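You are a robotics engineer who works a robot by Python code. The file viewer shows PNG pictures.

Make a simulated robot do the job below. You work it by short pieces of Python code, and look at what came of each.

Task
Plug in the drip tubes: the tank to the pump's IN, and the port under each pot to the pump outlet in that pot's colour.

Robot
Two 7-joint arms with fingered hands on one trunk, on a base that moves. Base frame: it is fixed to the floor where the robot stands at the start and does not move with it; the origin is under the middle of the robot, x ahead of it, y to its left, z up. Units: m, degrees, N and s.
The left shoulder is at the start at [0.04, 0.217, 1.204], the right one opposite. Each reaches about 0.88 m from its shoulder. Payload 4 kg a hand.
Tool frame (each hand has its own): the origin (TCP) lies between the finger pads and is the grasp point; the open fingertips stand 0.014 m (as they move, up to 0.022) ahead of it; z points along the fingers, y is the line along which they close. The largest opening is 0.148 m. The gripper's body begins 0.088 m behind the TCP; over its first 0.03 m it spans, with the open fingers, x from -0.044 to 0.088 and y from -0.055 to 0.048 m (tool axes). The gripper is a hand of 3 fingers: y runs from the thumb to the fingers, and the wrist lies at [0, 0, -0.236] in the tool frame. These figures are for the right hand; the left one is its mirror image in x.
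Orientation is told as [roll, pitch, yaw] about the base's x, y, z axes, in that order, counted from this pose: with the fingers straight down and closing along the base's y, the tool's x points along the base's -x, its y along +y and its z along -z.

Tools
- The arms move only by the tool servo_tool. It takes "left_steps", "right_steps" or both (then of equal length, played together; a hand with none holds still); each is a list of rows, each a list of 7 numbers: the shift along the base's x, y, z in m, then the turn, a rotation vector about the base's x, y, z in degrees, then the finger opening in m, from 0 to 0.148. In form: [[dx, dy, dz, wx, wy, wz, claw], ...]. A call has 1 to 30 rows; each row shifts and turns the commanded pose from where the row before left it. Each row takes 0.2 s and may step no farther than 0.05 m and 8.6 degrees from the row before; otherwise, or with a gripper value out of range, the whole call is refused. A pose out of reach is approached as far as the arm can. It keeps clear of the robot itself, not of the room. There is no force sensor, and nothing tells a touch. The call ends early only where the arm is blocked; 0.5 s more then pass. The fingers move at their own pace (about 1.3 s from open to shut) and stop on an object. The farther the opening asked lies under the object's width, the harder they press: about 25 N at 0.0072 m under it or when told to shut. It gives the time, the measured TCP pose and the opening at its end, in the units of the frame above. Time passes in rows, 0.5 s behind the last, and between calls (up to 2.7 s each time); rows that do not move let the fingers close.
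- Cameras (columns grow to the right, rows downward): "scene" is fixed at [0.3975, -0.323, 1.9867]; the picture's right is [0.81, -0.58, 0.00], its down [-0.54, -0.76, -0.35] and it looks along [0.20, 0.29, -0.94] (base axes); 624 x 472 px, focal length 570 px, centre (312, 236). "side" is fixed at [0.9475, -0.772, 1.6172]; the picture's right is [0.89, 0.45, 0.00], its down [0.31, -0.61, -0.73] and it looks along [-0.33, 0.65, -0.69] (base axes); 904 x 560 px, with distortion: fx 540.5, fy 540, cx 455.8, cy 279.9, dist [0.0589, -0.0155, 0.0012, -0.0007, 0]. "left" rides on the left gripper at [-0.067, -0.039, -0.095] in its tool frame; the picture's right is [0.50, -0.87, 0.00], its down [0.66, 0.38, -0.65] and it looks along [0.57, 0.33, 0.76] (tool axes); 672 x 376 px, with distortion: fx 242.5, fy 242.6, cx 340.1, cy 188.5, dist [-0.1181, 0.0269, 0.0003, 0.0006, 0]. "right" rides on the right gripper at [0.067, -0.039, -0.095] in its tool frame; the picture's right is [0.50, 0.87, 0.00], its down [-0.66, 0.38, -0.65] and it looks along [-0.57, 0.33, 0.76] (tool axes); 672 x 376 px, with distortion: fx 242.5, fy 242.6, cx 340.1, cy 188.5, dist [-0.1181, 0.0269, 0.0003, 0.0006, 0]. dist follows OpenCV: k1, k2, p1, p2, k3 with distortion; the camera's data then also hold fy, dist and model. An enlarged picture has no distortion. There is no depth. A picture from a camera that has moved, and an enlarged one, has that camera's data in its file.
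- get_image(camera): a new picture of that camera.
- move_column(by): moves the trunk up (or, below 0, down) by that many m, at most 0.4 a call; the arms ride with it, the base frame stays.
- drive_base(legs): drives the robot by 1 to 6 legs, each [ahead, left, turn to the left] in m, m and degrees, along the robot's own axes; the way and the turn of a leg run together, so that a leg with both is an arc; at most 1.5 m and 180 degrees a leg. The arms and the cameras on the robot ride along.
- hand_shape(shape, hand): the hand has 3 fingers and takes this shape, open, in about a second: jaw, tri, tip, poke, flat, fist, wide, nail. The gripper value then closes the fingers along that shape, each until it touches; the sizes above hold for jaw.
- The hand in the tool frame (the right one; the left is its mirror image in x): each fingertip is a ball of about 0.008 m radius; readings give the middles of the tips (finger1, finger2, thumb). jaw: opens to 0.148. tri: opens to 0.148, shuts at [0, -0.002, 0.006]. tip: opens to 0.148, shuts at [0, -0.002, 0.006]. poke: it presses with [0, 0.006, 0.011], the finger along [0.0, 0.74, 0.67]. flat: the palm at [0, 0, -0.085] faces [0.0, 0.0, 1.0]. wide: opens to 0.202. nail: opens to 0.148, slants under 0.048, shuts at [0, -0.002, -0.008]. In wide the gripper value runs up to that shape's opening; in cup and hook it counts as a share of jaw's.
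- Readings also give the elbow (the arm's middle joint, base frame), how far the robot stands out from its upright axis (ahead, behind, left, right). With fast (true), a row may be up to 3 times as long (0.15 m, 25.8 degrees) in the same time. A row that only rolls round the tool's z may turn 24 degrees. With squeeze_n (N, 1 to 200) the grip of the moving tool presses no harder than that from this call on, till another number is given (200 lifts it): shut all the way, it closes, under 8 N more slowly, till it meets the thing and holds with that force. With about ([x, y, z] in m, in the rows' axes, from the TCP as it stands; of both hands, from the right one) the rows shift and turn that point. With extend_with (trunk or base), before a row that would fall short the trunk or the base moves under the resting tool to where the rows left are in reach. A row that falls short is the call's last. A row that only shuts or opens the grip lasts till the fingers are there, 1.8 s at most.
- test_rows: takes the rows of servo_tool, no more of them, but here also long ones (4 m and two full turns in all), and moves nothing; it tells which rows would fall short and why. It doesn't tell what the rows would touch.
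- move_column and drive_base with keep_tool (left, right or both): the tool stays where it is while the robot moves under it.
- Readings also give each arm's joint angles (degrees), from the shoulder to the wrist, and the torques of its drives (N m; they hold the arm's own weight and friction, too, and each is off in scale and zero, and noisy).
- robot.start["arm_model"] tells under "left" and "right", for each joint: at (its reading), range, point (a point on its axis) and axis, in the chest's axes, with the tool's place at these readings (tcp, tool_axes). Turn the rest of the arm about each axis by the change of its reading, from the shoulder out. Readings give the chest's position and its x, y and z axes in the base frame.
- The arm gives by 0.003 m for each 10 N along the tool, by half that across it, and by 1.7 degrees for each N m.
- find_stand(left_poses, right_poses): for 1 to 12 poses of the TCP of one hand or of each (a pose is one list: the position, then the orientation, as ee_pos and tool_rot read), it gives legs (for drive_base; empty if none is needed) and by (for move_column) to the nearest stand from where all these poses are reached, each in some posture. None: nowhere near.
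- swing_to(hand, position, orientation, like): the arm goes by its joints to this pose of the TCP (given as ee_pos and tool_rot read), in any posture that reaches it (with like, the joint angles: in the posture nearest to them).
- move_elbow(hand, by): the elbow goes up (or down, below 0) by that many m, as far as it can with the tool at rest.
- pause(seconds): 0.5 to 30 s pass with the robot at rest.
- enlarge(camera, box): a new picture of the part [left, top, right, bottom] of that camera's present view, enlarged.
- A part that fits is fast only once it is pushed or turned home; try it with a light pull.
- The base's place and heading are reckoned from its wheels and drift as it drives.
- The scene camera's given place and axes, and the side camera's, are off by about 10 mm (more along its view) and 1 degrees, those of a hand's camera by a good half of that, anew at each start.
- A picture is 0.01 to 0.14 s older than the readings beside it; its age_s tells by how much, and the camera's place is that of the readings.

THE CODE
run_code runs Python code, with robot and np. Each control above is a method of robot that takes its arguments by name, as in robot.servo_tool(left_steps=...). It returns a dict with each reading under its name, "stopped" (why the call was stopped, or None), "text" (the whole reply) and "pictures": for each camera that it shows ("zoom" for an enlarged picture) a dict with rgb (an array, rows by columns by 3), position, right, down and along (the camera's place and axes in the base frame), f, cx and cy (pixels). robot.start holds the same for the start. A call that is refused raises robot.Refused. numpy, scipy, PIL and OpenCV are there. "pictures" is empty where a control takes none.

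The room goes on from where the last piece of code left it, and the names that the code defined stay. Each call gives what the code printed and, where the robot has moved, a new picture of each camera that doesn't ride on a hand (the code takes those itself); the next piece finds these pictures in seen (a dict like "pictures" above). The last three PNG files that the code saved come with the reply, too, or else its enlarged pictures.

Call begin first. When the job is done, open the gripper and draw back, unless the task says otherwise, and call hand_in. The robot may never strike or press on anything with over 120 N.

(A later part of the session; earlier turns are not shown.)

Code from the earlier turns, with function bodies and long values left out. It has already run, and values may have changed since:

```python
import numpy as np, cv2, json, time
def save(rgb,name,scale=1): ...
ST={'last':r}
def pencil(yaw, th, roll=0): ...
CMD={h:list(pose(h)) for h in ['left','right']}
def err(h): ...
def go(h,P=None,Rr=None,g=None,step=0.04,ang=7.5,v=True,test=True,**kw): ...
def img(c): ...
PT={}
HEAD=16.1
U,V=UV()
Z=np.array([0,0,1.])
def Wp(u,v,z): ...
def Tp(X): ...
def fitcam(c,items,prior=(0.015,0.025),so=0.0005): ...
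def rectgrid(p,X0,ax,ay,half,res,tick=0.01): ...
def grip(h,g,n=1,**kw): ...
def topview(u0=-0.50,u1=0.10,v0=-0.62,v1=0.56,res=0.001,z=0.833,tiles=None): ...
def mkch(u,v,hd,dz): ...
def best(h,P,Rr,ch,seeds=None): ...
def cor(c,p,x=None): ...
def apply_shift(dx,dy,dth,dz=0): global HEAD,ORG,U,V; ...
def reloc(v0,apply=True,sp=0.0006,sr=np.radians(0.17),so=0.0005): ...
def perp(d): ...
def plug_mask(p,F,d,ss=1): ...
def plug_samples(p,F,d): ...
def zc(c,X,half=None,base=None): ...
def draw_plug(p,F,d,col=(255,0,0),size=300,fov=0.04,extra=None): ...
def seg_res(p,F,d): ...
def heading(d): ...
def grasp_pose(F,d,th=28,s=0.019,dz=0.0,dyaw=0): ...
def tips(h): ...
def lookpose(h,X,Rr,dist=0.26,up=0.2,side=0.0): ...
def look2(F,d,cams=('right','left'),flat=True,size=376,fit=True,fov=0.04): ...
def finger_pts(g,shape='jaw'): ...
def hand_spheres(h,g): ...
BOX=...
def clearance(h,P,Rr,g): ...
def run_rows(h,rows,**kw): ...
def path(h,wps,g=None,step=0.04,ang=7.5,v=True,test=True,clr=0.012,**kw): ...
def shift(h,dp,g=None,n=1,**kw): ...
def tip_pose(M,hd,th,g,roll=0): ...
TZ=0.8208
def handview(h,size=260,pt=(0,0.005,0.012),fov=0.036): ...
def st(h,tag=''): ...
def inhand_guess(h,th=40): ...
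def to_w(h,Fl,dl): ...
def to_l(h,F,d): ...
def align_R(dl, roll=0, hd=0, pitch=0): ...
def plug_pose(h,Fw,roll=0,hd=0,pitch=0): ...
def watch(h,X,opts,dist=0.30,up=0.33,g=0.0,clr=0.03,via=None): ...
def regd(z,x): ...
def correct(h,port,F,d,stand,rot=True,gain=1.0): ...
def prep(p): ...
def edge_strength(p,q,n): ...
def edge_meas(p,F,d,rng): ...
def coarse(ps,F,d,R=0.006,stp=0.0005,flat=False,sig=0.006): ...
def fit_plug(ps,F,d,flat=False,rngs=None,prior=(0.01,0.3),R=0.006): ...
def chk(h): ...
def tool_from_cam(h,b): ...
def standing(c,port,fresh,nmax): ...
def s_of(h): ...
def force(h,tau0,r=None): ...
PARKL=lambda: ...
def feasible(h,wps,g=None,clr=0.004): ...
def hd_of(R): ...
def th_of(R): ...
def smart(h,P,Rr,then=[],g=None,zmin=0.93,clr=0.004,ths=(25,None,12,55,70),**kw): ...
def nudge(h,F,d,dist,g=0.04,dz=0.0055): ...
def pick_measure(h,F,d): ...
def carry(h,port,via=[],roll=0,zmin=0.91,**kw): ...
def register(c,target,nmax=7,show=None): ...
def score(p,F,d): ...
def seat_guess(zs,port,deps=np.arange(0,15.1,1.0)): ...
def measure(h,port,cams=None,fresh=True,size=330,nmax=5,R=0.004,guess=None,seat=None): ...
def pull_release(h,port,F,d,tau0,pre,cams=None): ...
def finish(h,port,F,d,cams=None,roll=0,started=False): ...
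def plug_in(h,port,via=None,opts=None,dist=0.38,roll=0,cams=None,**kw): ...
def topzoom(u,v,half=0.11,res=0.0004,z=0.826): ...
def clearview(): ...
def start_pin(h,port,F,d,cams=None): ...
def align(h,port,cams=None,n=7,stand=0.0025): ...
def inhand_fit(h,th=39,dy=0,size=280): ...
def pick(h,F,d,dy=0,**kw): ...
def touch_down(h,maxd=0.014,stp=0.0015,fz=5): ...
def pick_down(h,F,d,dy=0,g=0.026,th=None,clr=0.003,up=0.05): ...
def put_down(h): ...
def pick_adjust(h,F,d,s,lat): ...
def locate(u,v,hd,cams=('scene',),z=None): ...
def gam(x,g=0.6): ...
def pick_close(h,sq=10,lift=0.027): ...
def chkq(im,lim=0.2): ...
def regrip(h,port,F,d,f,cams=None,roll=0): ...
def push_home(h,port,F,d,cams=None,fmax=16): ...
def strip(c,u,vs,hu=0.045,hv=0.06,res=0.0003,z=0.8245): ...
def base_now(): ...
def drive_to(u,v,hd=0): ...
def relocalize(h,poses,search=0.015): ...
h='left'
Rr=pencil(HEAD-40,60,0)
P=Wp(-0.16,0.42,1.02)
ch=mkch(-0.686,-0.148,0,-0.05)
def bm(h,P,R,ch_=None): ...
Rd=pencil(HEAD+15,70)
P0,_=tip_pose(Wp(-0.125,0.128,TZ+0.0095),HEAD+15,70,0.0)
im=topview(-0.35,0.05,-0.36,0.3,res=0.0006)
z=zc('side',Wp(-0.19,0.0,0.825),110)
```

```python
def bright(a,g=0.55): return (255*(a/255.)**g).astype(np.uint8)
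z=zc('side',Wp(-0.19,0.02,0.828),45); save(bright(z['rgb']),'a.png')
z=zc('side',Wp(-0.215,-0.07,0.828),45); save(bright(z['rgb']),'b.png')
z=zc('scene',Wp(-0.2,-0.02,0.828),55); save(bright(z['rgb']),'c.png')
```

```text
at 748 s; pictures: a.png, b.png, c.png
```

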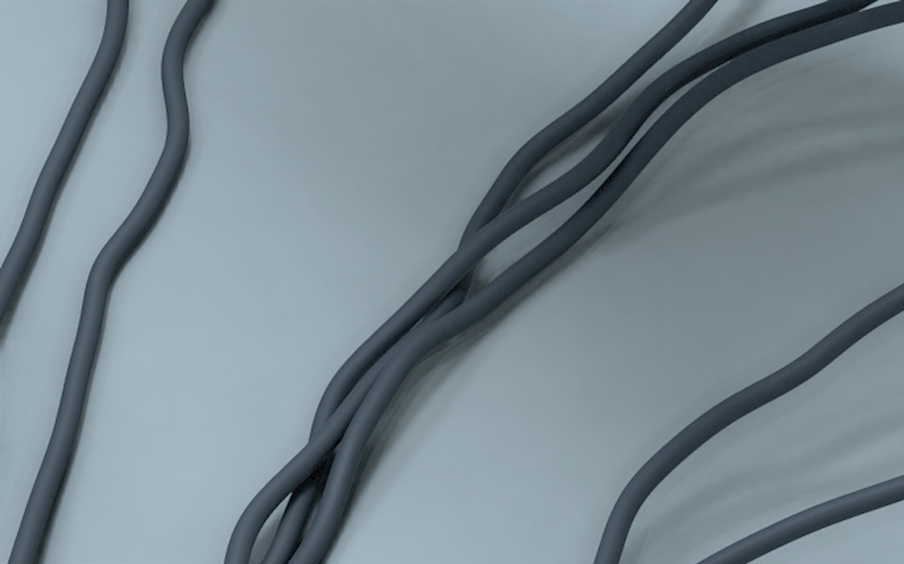

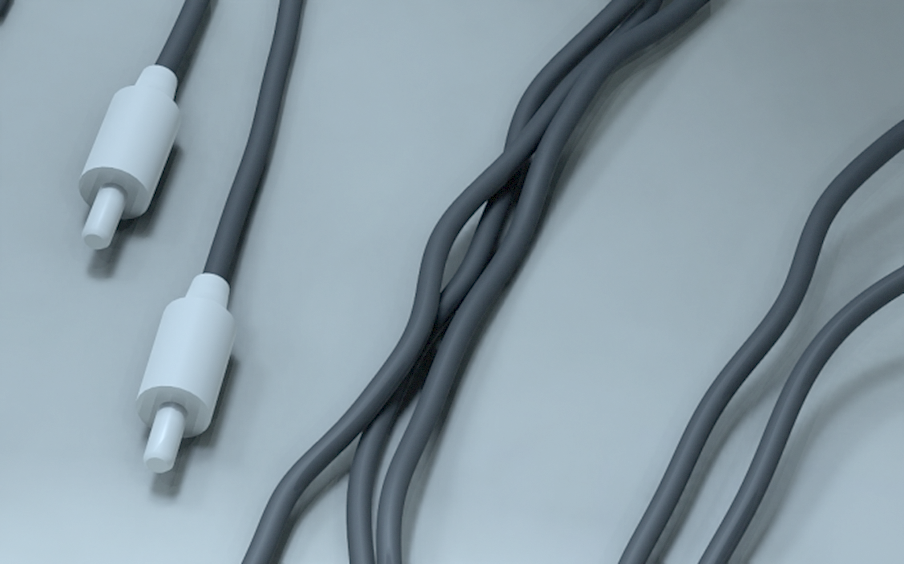

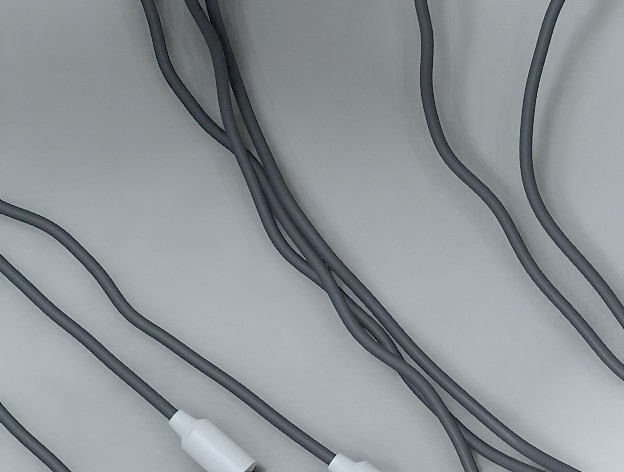

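```python
def sweep(h,pts,hd,th=70,dz=0.0095,stp=0.035,fmax=7):
    tau0=ST['last'][h+'_joint torques']; Rd=pencil(HEAD+hd,th)
    for (u,v) in pts:
        P,_=tip_pose(Wp(u,v,TZ+dz),HEAD+hd,th,0.0); p0=CMD[h][0].copy(); n=max(1,int(np.ceil(np.linalg.norm(P-p0)/stp)))
        for i in range(n):
            tau0=ST['last'][h+'_joint torques']
            shift(h,(P-p0)/n,n=3); print(Tp(tips(h)[:2].mean(0)).round(4),err(h)[0].round(1))
P0,_=tip_pose(Wp(-0.103,0.148,TZ+0.0105),HEAD+15,70,0.0)
go(h,P0+0.03*Z,Rd,clr=0.0005); go(h,P0,Rd,clr=0.0005,step=0.012); st(h)
sweep(h,[(-0.13,0.20),(-0.145,0.27)],15,dz=0.0105)
z=zc('side',Wp(-0.19,0.05,0.825),130); save(z['rgb'],'c.png')
```

```text
left at [-0.101   0.149   0.8673] err [ 0.2  0.7 -1. ] [-0.1  0.   0.2] q [ 102   44 -122   97   94  -68  -88]
left at [-0.1004  0.148   0.8375] err [ 1.  -0.2 -0.8] [-0.1  0.   0.2] q [  98   43 -122   95   90  -65  -87]
 gap 0.0001 [[-5.8, 3.8, 5.8], [5.7, 4.5, 7.2], [0.4, -5.4, 7.2]] z [0.8307 0.8292 0.8326] err [ 1.  -0.2 -0.8]
[-0.1145  0.1732  0.8295] [ 2.1 -0.2 -1.3]
[-0.1278  0.1994  0.8312] [2.3 0.  0.4]
[-0.1313  0.2234  0.8306] [ 3.5  0.7 -0.8]
[-0.1368  0.2462  0.832 ] [ 3.1 -0.   0.7]
[-0.143   0.2686  0.8323] [ 2.  -1.4  0.5]
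at 759 s; pictures: scene, side, c.png
```

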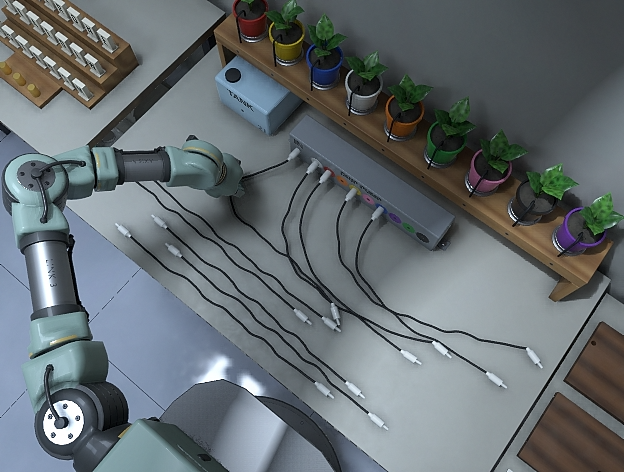

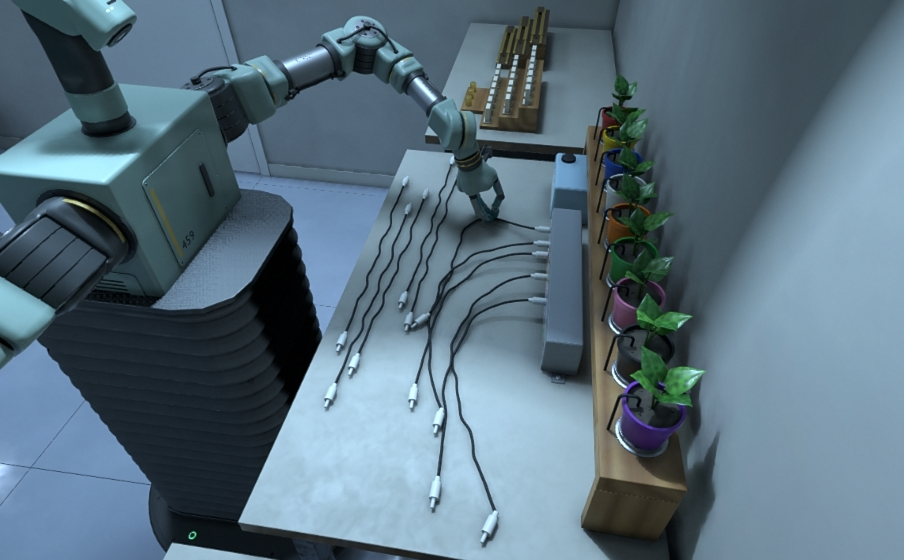

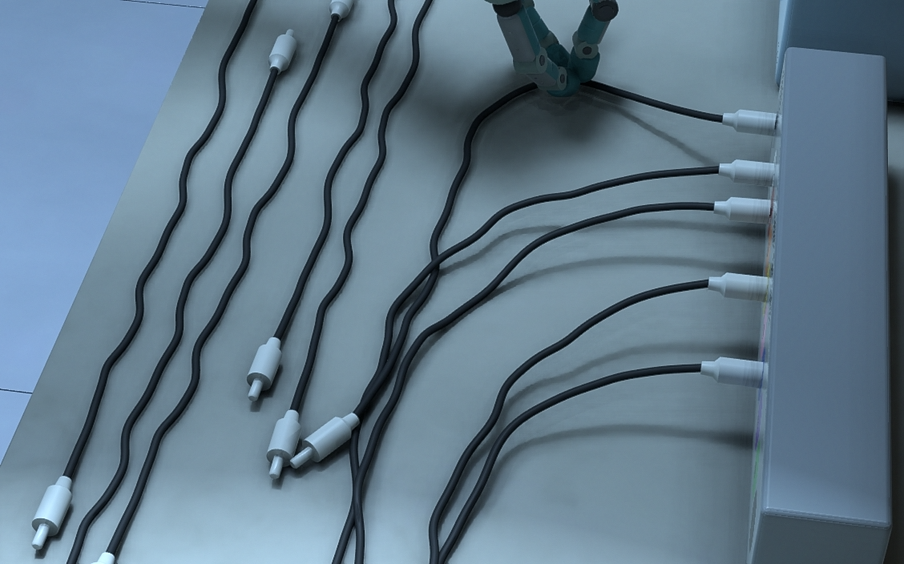

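```python
sweep(h,[(-0.145,0.33)],15,dz=0.0100)
z=zc('side',Wp(-0.19,0.1,0.825),130); save(z['rgb'],'b.png')
sweep(h,[(-0.14,0.385)],15,dz=0.0100)
z=zc('side',Wp(-0.19,0.15,0.825),130); save(z['rgb'],'c.png')
```

```text
[-0.1409  0.2952  0.8335] [ 3.2 -2.5  2.1]
[-0.1441  0.3299  0.8304] [-0.6  1.6 -0.3]
[-0.141   0.3559  0.8308] [0.4 0.3 0.1]
[-0.1373  0.3843  0.8304] [ 1.4  1.5 -0.3]
at 766 s; pictures: scene, side, b.png, c.png
```

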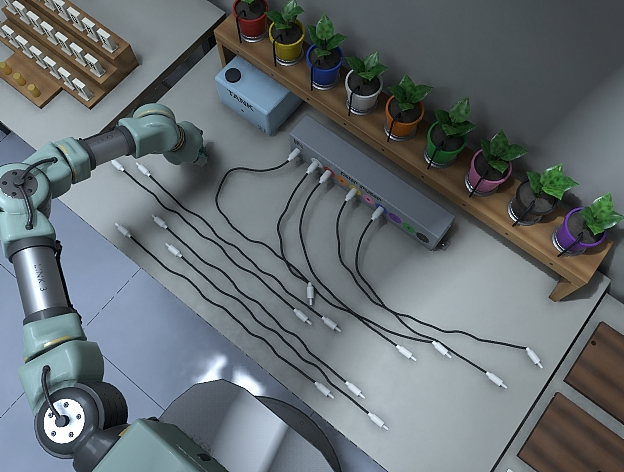

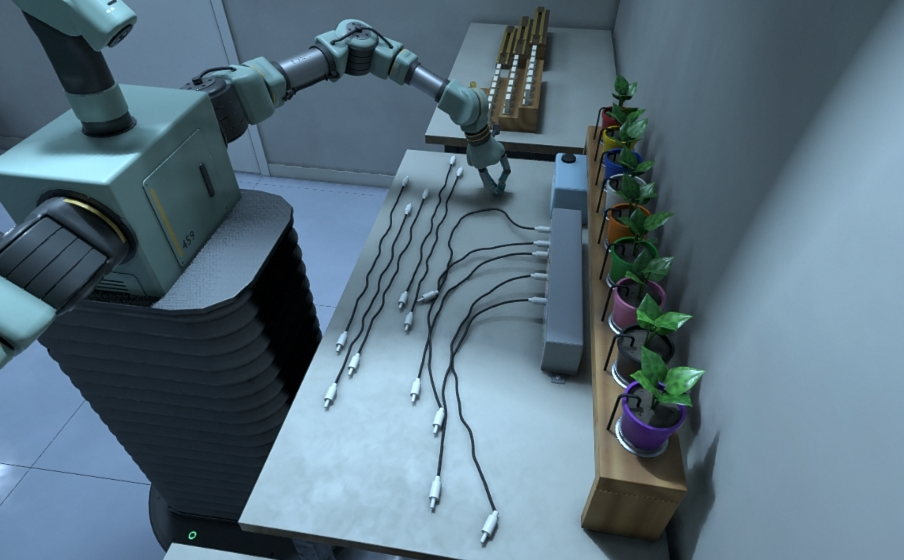

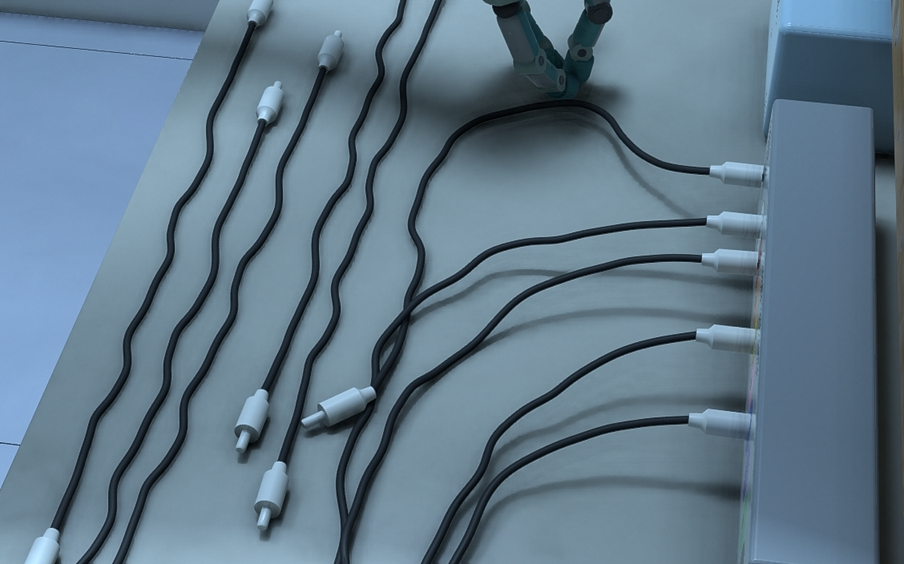

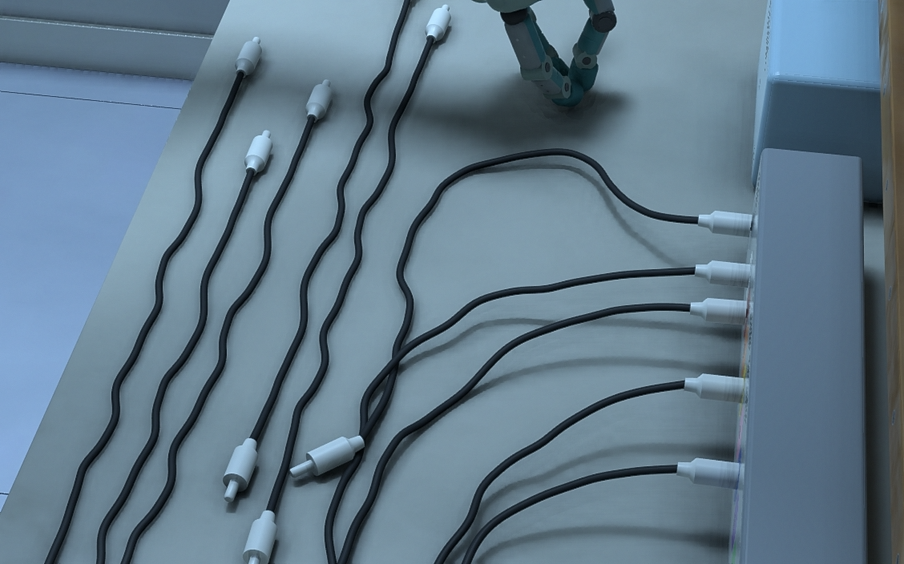

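```python
shift(h,0.04*Z,n=2)
P0,_=tip_pose(Wp(-0.16,0.235,TZ+0.0105),HEAD+15,70,0.0)
go(h,P0+0.04*Z,Rd,clr=0.0005); go(h,P0,Rd,clr=0.0005,step=0.012)
print(touch_down(h,fz=2.5,maxd=0.006)); st(h)
for i in range(4):
    shift(h,0.025*V,n=3); print(Tp(tips(h)[:2].mean(0)).round(4),err(h)[0].round(1))
z=zc('side',Wp(-0.19,0.15,0.825),130); save(z['rgb'],'c.png')
```

```text
left at [-0.1589  0.236   0.8764] err [-0.7  0.4 -1.9] [-0.1 -0.1  0.2] q [ 105   61 -122  106   92  -71  -95]
left at [-0.1576  0.2347  0.838 ] err [ 0.9 -0.5 -0.3] [-0.2  0.1  0.2] q [ 100   60 -122  104   87  -66  -94]
[(0.8307, -3.2)]
 gap 0.0001 [[-4.5, 5.4, 5.4], [8.4, 1.7, 7.1], [0.2, -5.5, 6.4]] z [0.8309 0.8306 0.8337] err [ 0.9 -0.8  1. ]
[-0.1585  0.2559  0.8305] [ 1.1 -2.1  0.8]
[-0.1571  0.2803  0.8306] [ 2.7 -2.6  0.4]
[-0.1565  0.305   0.8304] [ 3.5 -2.7  0.2]
[-0.1548  0.33    0.8319] [ 5.  -2.2  1.7]
at 777 s; pictures: scene, side, c.png
```

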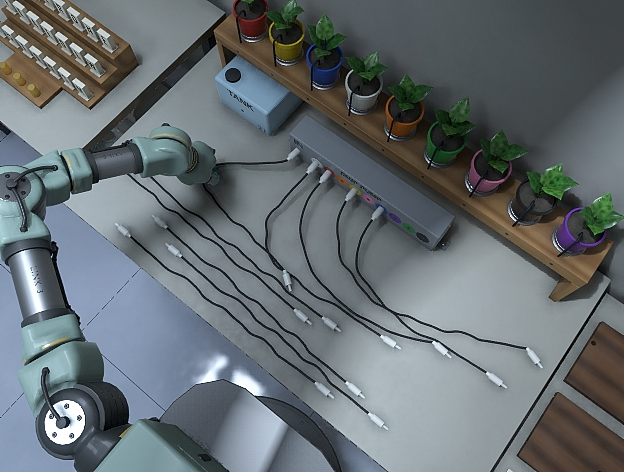

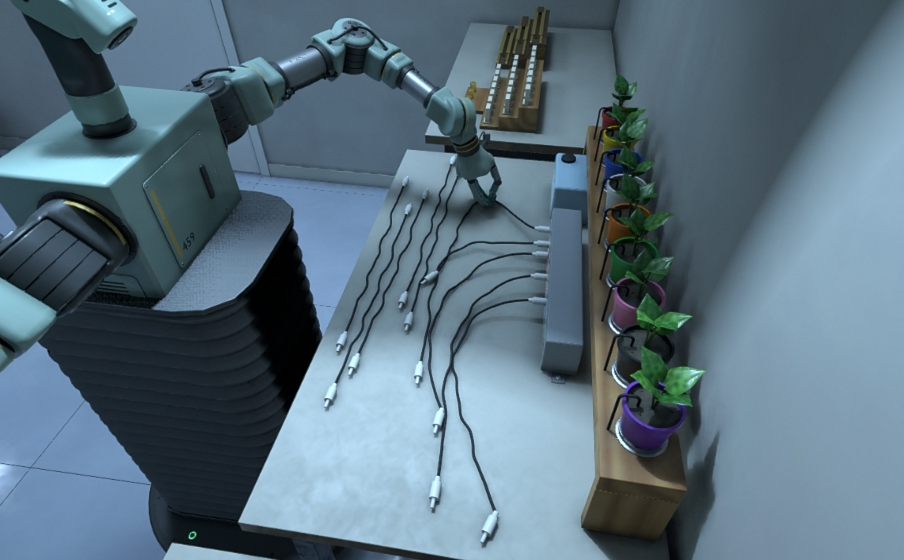

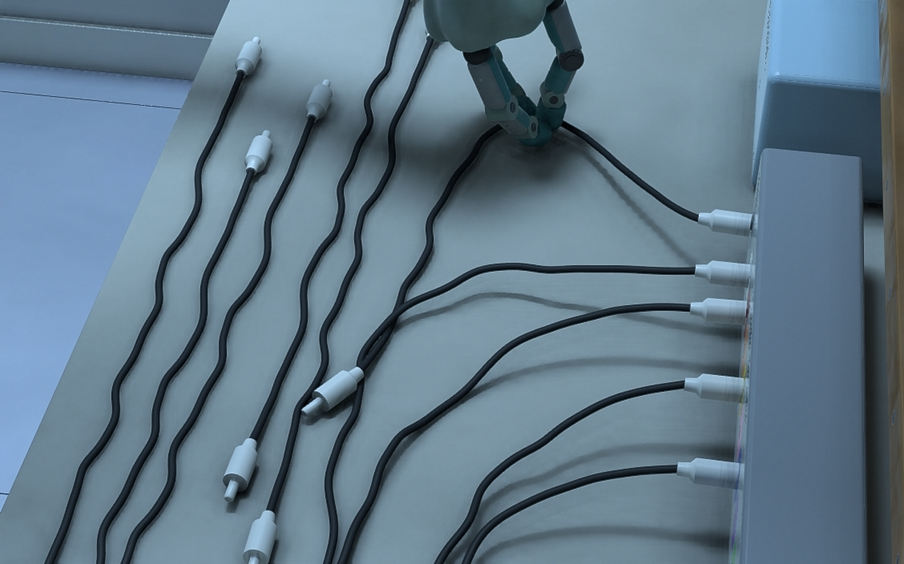

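```python
shift(h,-0.012*V+0.004*U+0.002*Z,n=2); shift(h,0.05*Z,n=3)
go(h,Wp(-0.17,0.40,0.92),Rd,clr=0.01)
z=zc('side',Wp(-0.235,0.03,0.828),50); save(bright(z['rgb'],0.7),'a.png')
im=topview(-0.35,0.05,-0.36,0.36,res=0.0007); save(im,'b.png')
z=zc('side',PT['p_IN']-0.02*U,28); save(z['rgb'],'c.png')
```

```text
left at [-0.1689  0.4008  0.9167] err [ 0.8  1.1 -3.3] [-0.2 -0.   0.2] q [ 107   74 -116   87  106  -74 -130]
at 785 s; pictures: scene, side, a.png, b.png, c.png
```

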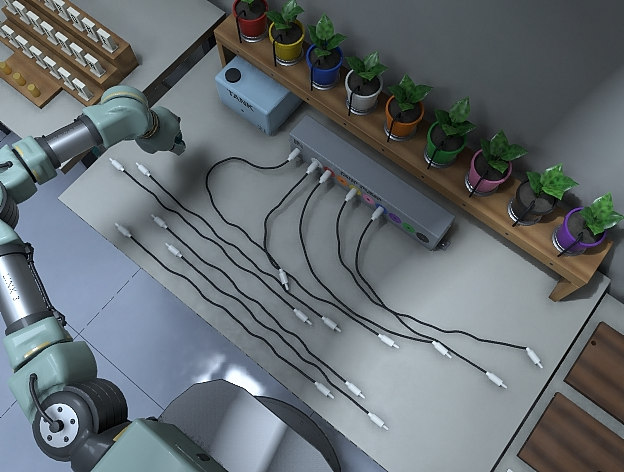

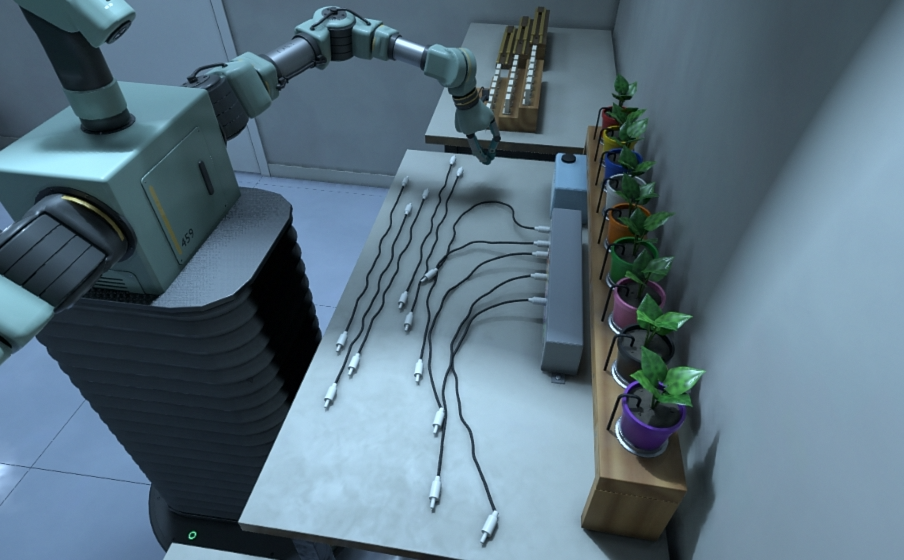

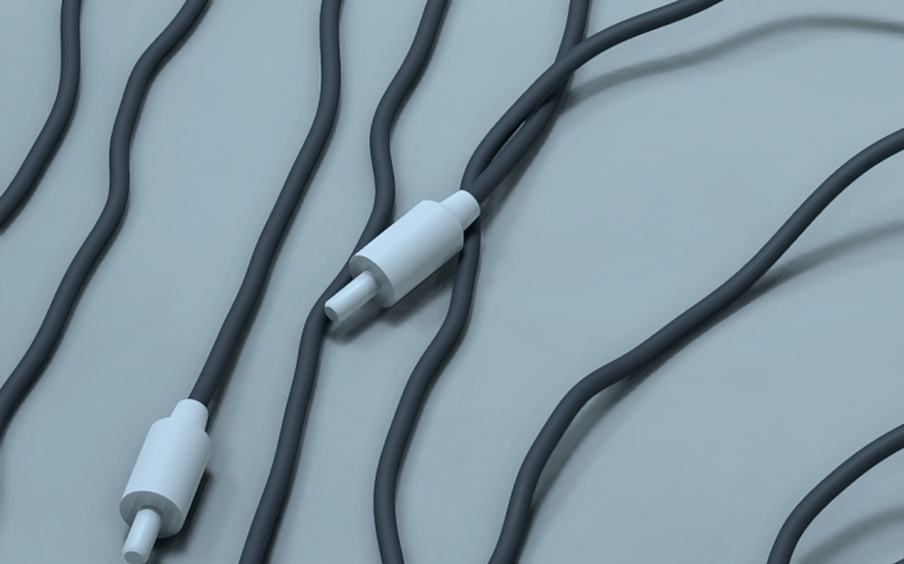

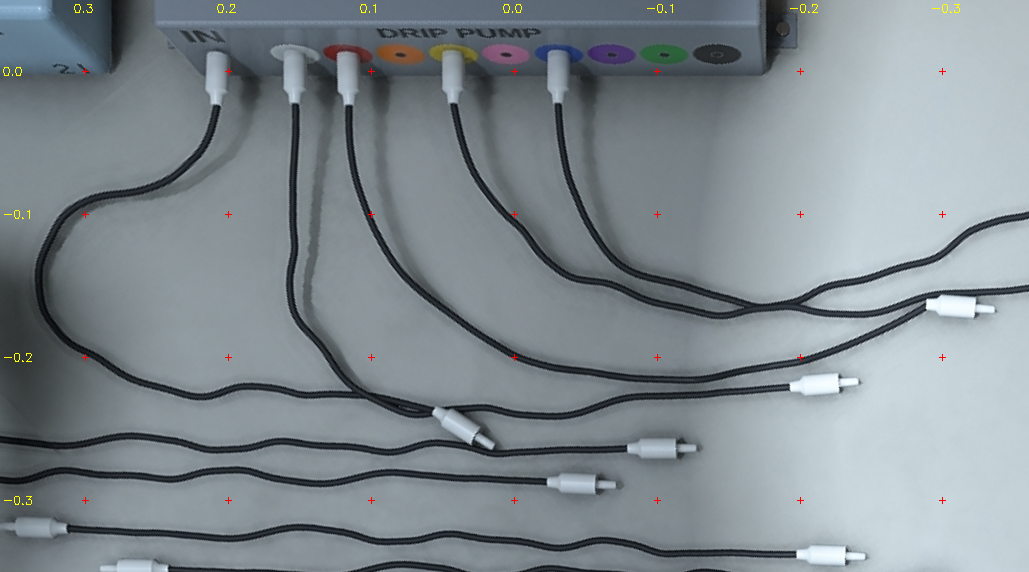

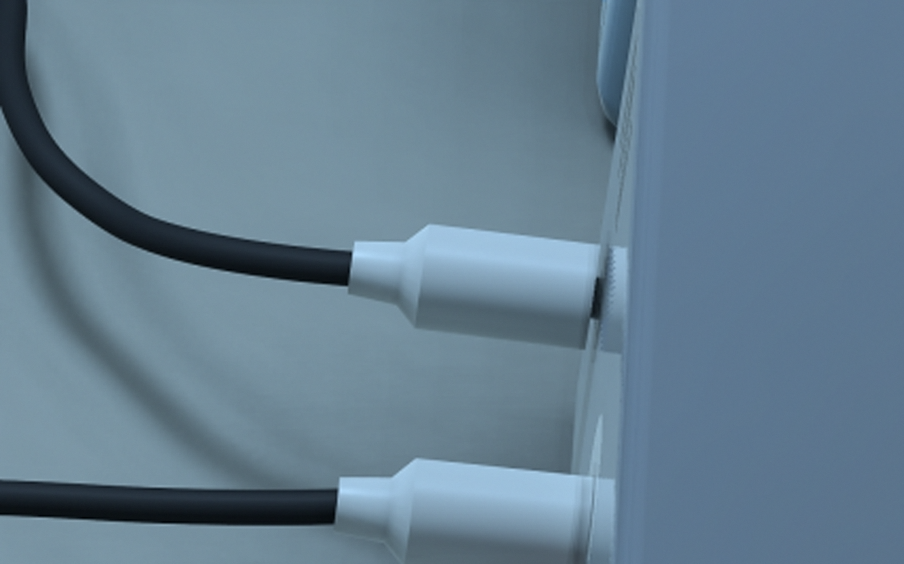

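```python
def cable_pinch(h,u,v,hd=0,th=87,g=0.03):
    Rr=pencil(HEAD+hd,th); P=Wp(u,v,TZ+0.008)-Rr@np.array([0,-0.002,0.006])
    smart(h,P+0.06*Z,Rr,then=[(P+0.006*Z,Rr)],g=g,clr=0.002,ths=(None,70,55))
    e=err(h)[0]/1000; e[2]=0
    go(h,P+0.006*Z-0.7*e,Rr,clr=0.002,step=0.015,v=False)
    print(touch_down(h,fz=4)); st(h)
cable_pinch(h,-0.2225,0.185)
z=zc('side',Wp(-0.22,0.16,0.828),50); save(bright(z['rgb'],0.7),'a.png'); save(img('left')['rgb'],'b.png')
```

```text
left at [-0.2241  0.1858  0.8955] err [0.5 0.9 0.8] [-0.1 -0.  -0. ] q [ 107   59 -120  109  115  -84 -108]
[(0.8322, -0.1), (0.8301, 0.3), (0.8301, -1.7), (0.8297, -2.5), (0.8297, -6.0)]
 gap 0.03 [[-19.8, 11.5, 4.3], [20.0, 10.3, 4.7], [-0.3, -22.8, 5.3]] z [0.8298 0.8296 0.8308] err [2.  0.6 1.6]
at 793 s; pictures: scene, side, a.png, b.png
```

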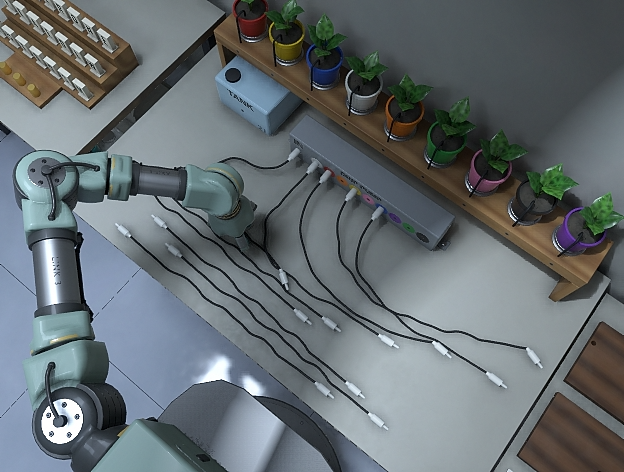

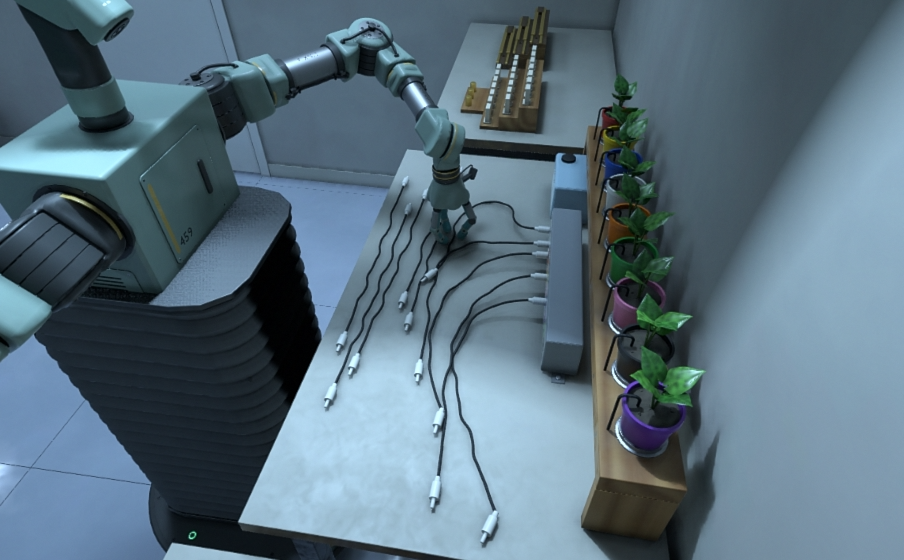

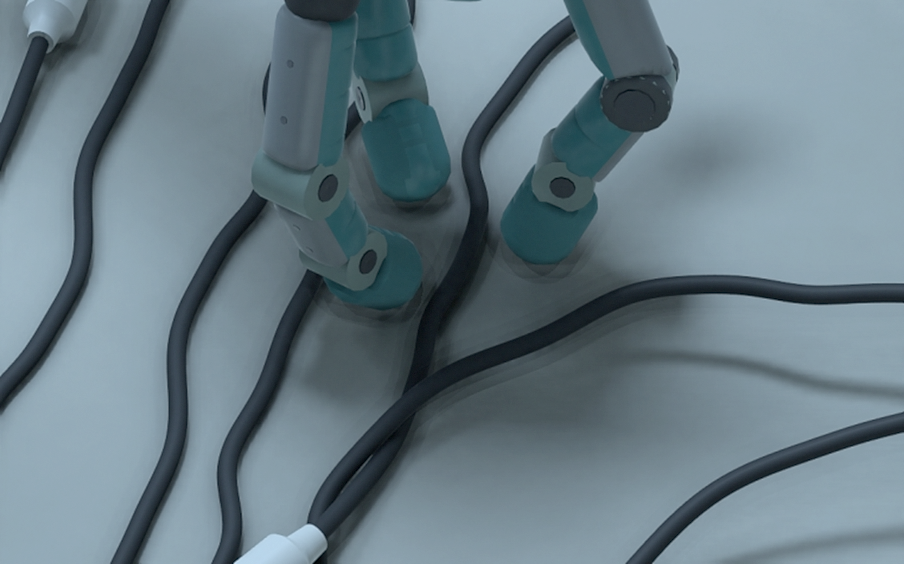

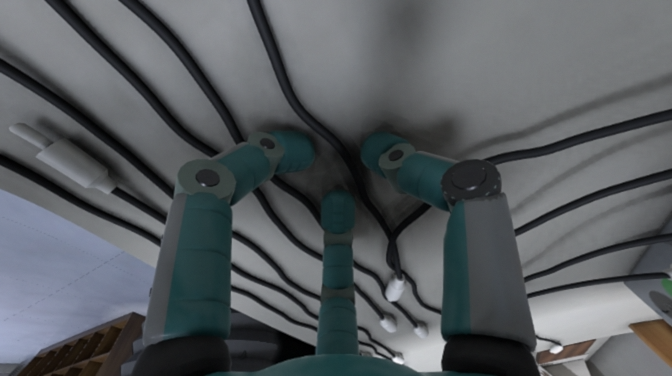

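```python
grip(h,0.012,squeeze_n=8); st(h); grip(h,0.0,squeeze_n=8); st(h)
shift(h,0.012*Z,n=3); st(h); shift(h,0.025*Z+0.02*V+0.005*U,n=3); st(h)
z=zc('side',Wp(-0.22,0.13,0.84),70); save(bright(z['rgb'],0.7),'a.png'); save(img('left')['rgb'],'b.png')
```

```text
gap 0.0108 [[-8.8, 5.6, 3.9], [6.6, 5.0, 3.6], [-0.4, -11.7, 5.7]] z [0.8295 0.83   0.8288] err [ 0.1 -0.5  0.6]
 gap 0.0077 [[-4.9, 4.0, 2.3], [5.7, 3.9, 3.8], [-0.4, -8.9, 5.3]] z [0.8309 0.8294 0.8286] err [ 0.1 -0.3  0.2]
 gap 0.0067 [[-4.9, 4.0, 2.3], [4.7, 4.3, 4.5], [-0.4, -8.9, 5.3]] z [0.8421 0.8399 0.8398] err [ 1.   0.  -0.6]
 gap 0.0067 [[-4.9, 4.0, 2.3], [4.7, 4.3, 4.5], [-0.4, -8.9, 5.3]] z [0.8673 0.8651 0.865 ] err [ 1.2 -0.6 -0.4]
at 799 s; pictures: scene, side, a.png, b.png
```

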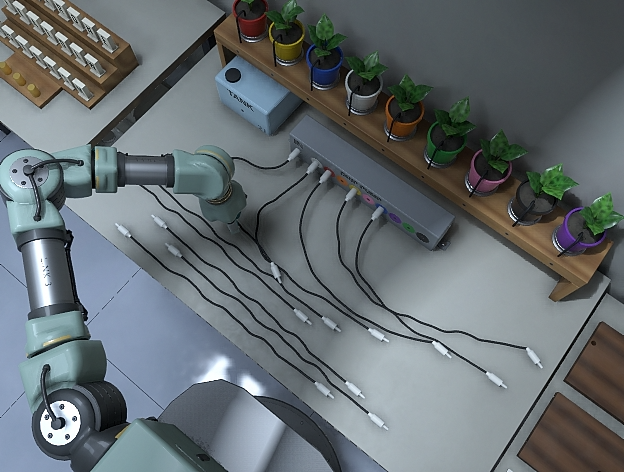

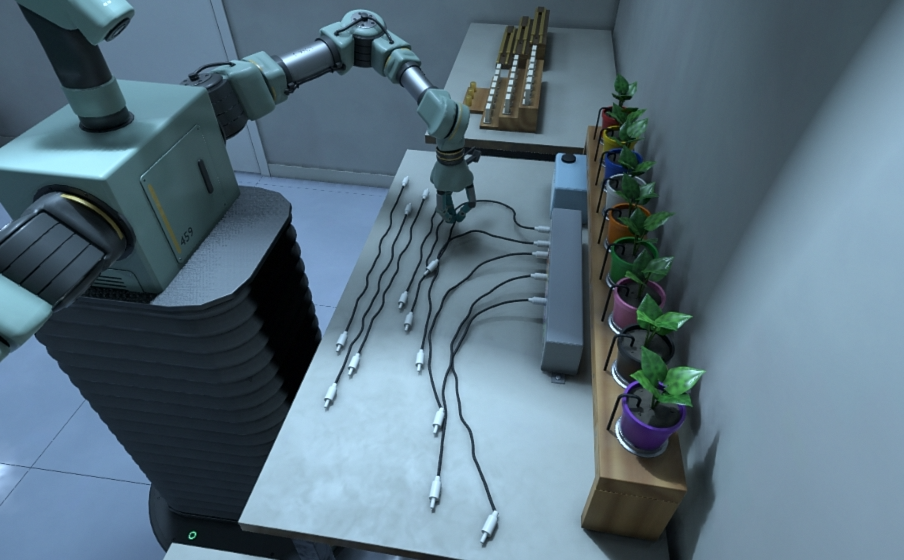

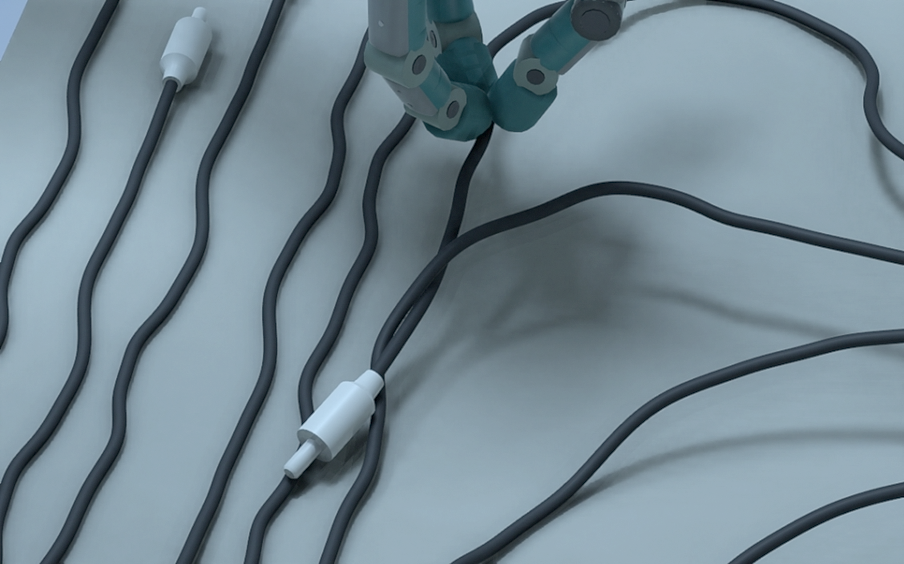

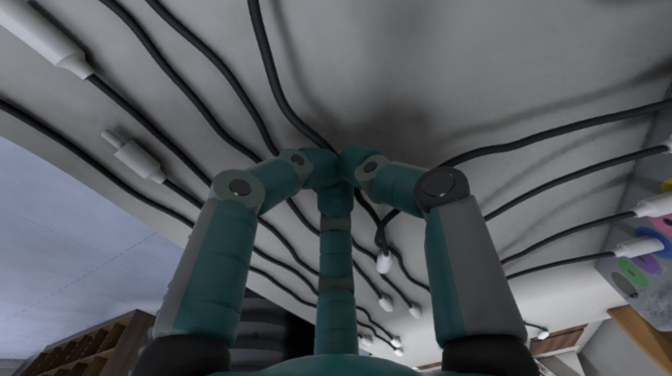

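```python
shift(h,0.06*Z+0.02*U,n=5); st(h)
z=zc('side',Wp(-0.22,0.13,0.87),80); save(bright(z['rgb'],0.7),'a.png')
shift(h,0.06*Z+0.02*U+0.02*V,n=5); st(h)
z=zc('side',Wp(-0.2,0.15,0.89),100); save(bright(z['rgb'],0.7),'b.png')
```

```text
gap 0.0062 [[-4.9, 4.0, 2.3], [4.7, 4.9, 4.3], [0.3, -7.9, 5.0]] z [0.9259 0.9238 0.9238] err [ 0.2  0.2 -1.8]
 gap 0.0062 [[-4.9, 4.0, 2.3], [4.7, 4.9, 4.3], [0.3, -7.9, 5.0]] z [0.9855 0.9835 0.9834] err [-0.3 -0.4 -2.2]
at 802 s; pictures: scene, side, a.png, b.png
```

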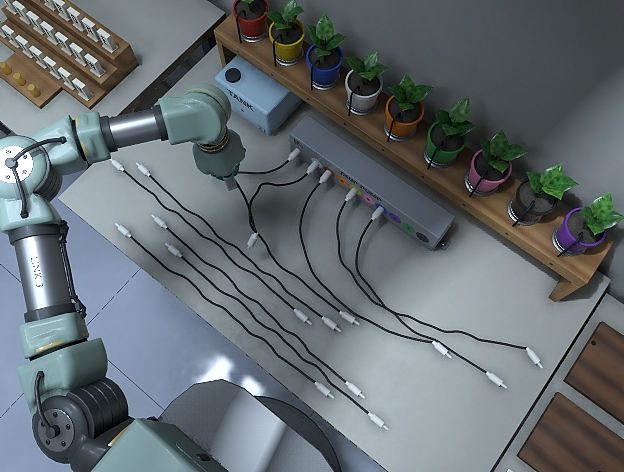

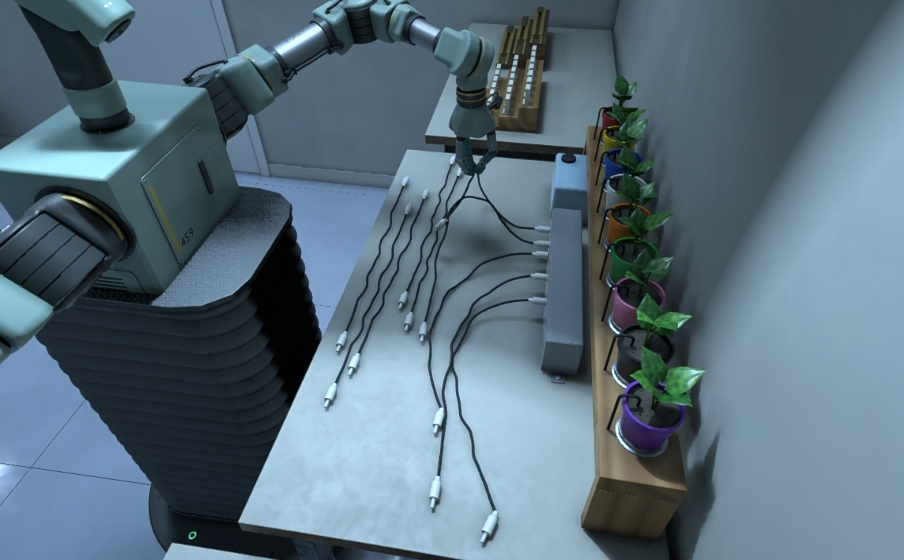

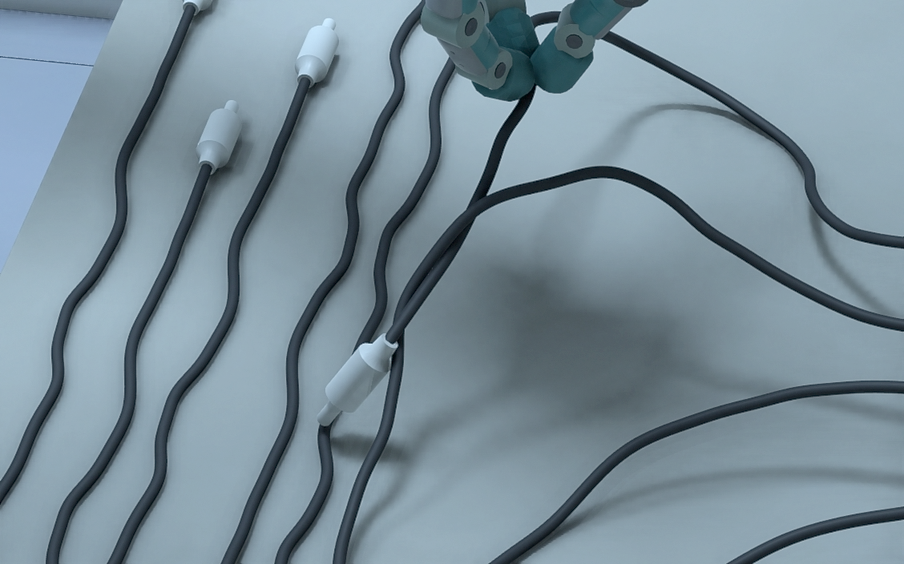

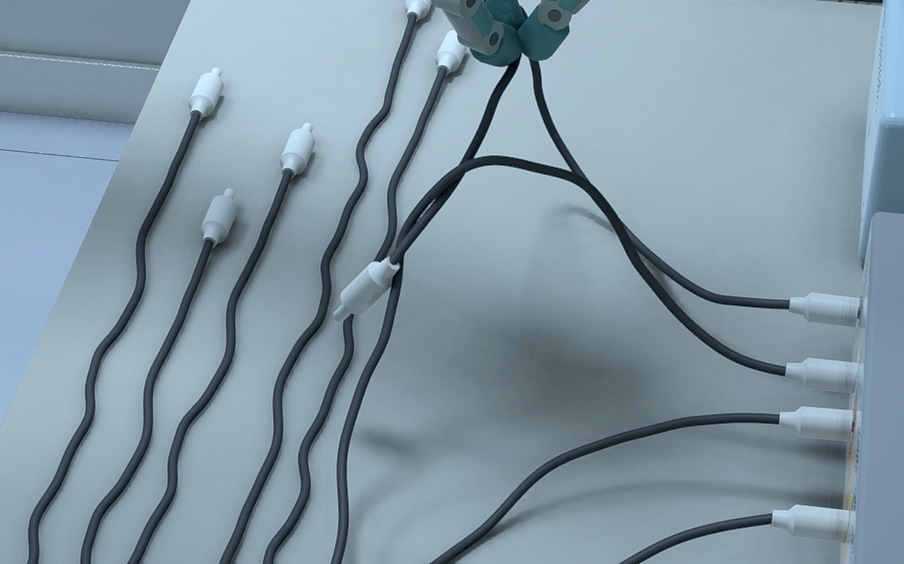

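```python
im=topview(-0.35,0.05,-0.36,0.36,res=0.0007,z=0.825); save(im,'b.png')
for hd,th in [(0,87),(0,70),(30,70),(-30,70),(60,70),(90,60)]:
    print(hd,th,[bm('right',X,pencil(HEAD+hd,th)) for X in [Wp(-0.225,-0.08,0.835),Wp(-0.225,-0.08,0.95)]])
print(ST['last']['right_joint angles'],Tp(CMD['right'][0]),hd_of(CMD['right'][1])-HEAD,CMD['right'][1][:,2])
```

```text
0 87 [(26, [78, 3, -90, 89, 110, -108, -60]), (26, [95, 3, -91, 90, 127, -109, -58])]
0 70 [(27, [75, 4, -91, 102, 93, -115, -44]), (27, [94, 4, -91, 105, 111, -113, -42])]
30 70 [(33, [74, 10, -90, 106, 87, -101, -83]), (33, [91, 10, -88, 109, 105, -101, -79])]
-30 70 [(20, [82, -3, -99, 93, 104, -116, -13]), (20, [100, -3, -99, 96, 121, -113, -15])]
60 70 [(38, [76, 15, -90, 104, 91, -86, -124]), (38, [89, 15, -85, 106, 107, -92, -120])]
90 60 [(0, [62, 19, -72, 99, 99, -86, -172]), (13, [70, 17, -63, 103, 113, -102, -159])]
[129.7, 103.4, -101.6, 115.9, 79.9, -106.8, -92.9] [-0.3097 -0.8489  1.1188] -50.123143542370485 [ 0.6816 -0.4597 -0.5693]
at 806 s; pictures: b.png
```

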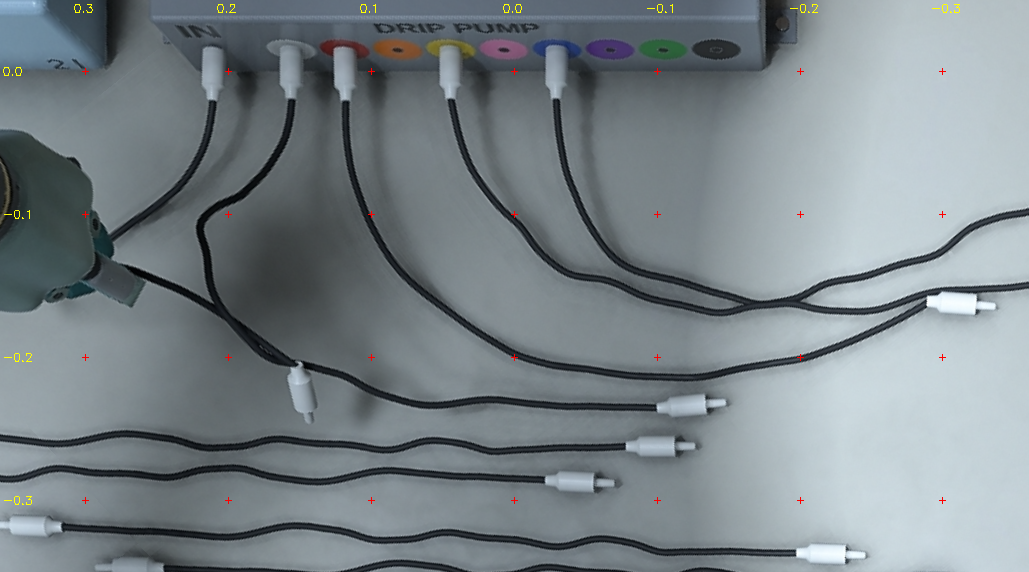

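```python
smart('right',Wp(-0.26,-0.35,1.05),pencil(HEAD-10,60),g=0.024,clr=0.02,ths=(None,55,25))
cable_pinch('right',-0.2315,0.0,hd=0,th=85,g=0.024)
grip('right',0.012,squeeze_n=8); grip('right',0.0,squeeze_n=8); st('right')
z=zc('side',Wp(-0.2,0.1,0.87),110); save(bright(z['rgb'],0.7),'b.png'); save(img('right')['rgb'],'a.png')
```

```text
right at [-0.2614 -0.3489  1.0502] err [-1.7  0.7  0.2] [-0.2  0.2  0.2] q [ 118   45  -99  141  116 -109  -39]
right at [-0.2336 -0.0004  0.8938] err [ 0.5 -0.3 -0.8] [-0.1  0.4  0.3] q [  91  -10  -96   80  118 -101  -59]
[(0.831, -1.1), (0.8317, -0.3), (0.83, -1.7), (0.8297, -4.7)]
 gap 0.0238 [[16.7, 9.9, 6.4], [-16.6, 9.7, 6.3], [-0.2, -19.9, 6.2]] z [0.8297 0.8297 0.8322] err [ 0.5 -1.5  2.2]
 gap 0.0078 [[6.8, 4.8, 3.8], [-6.2, 3.7, 2.5], [0.2, -9.3, 4.7]] z [0.829  0.8304 0.8293] err [ 0.9 -2.  -1.4]
at 821 s; pictures: scene, side, b.png, a.png
```

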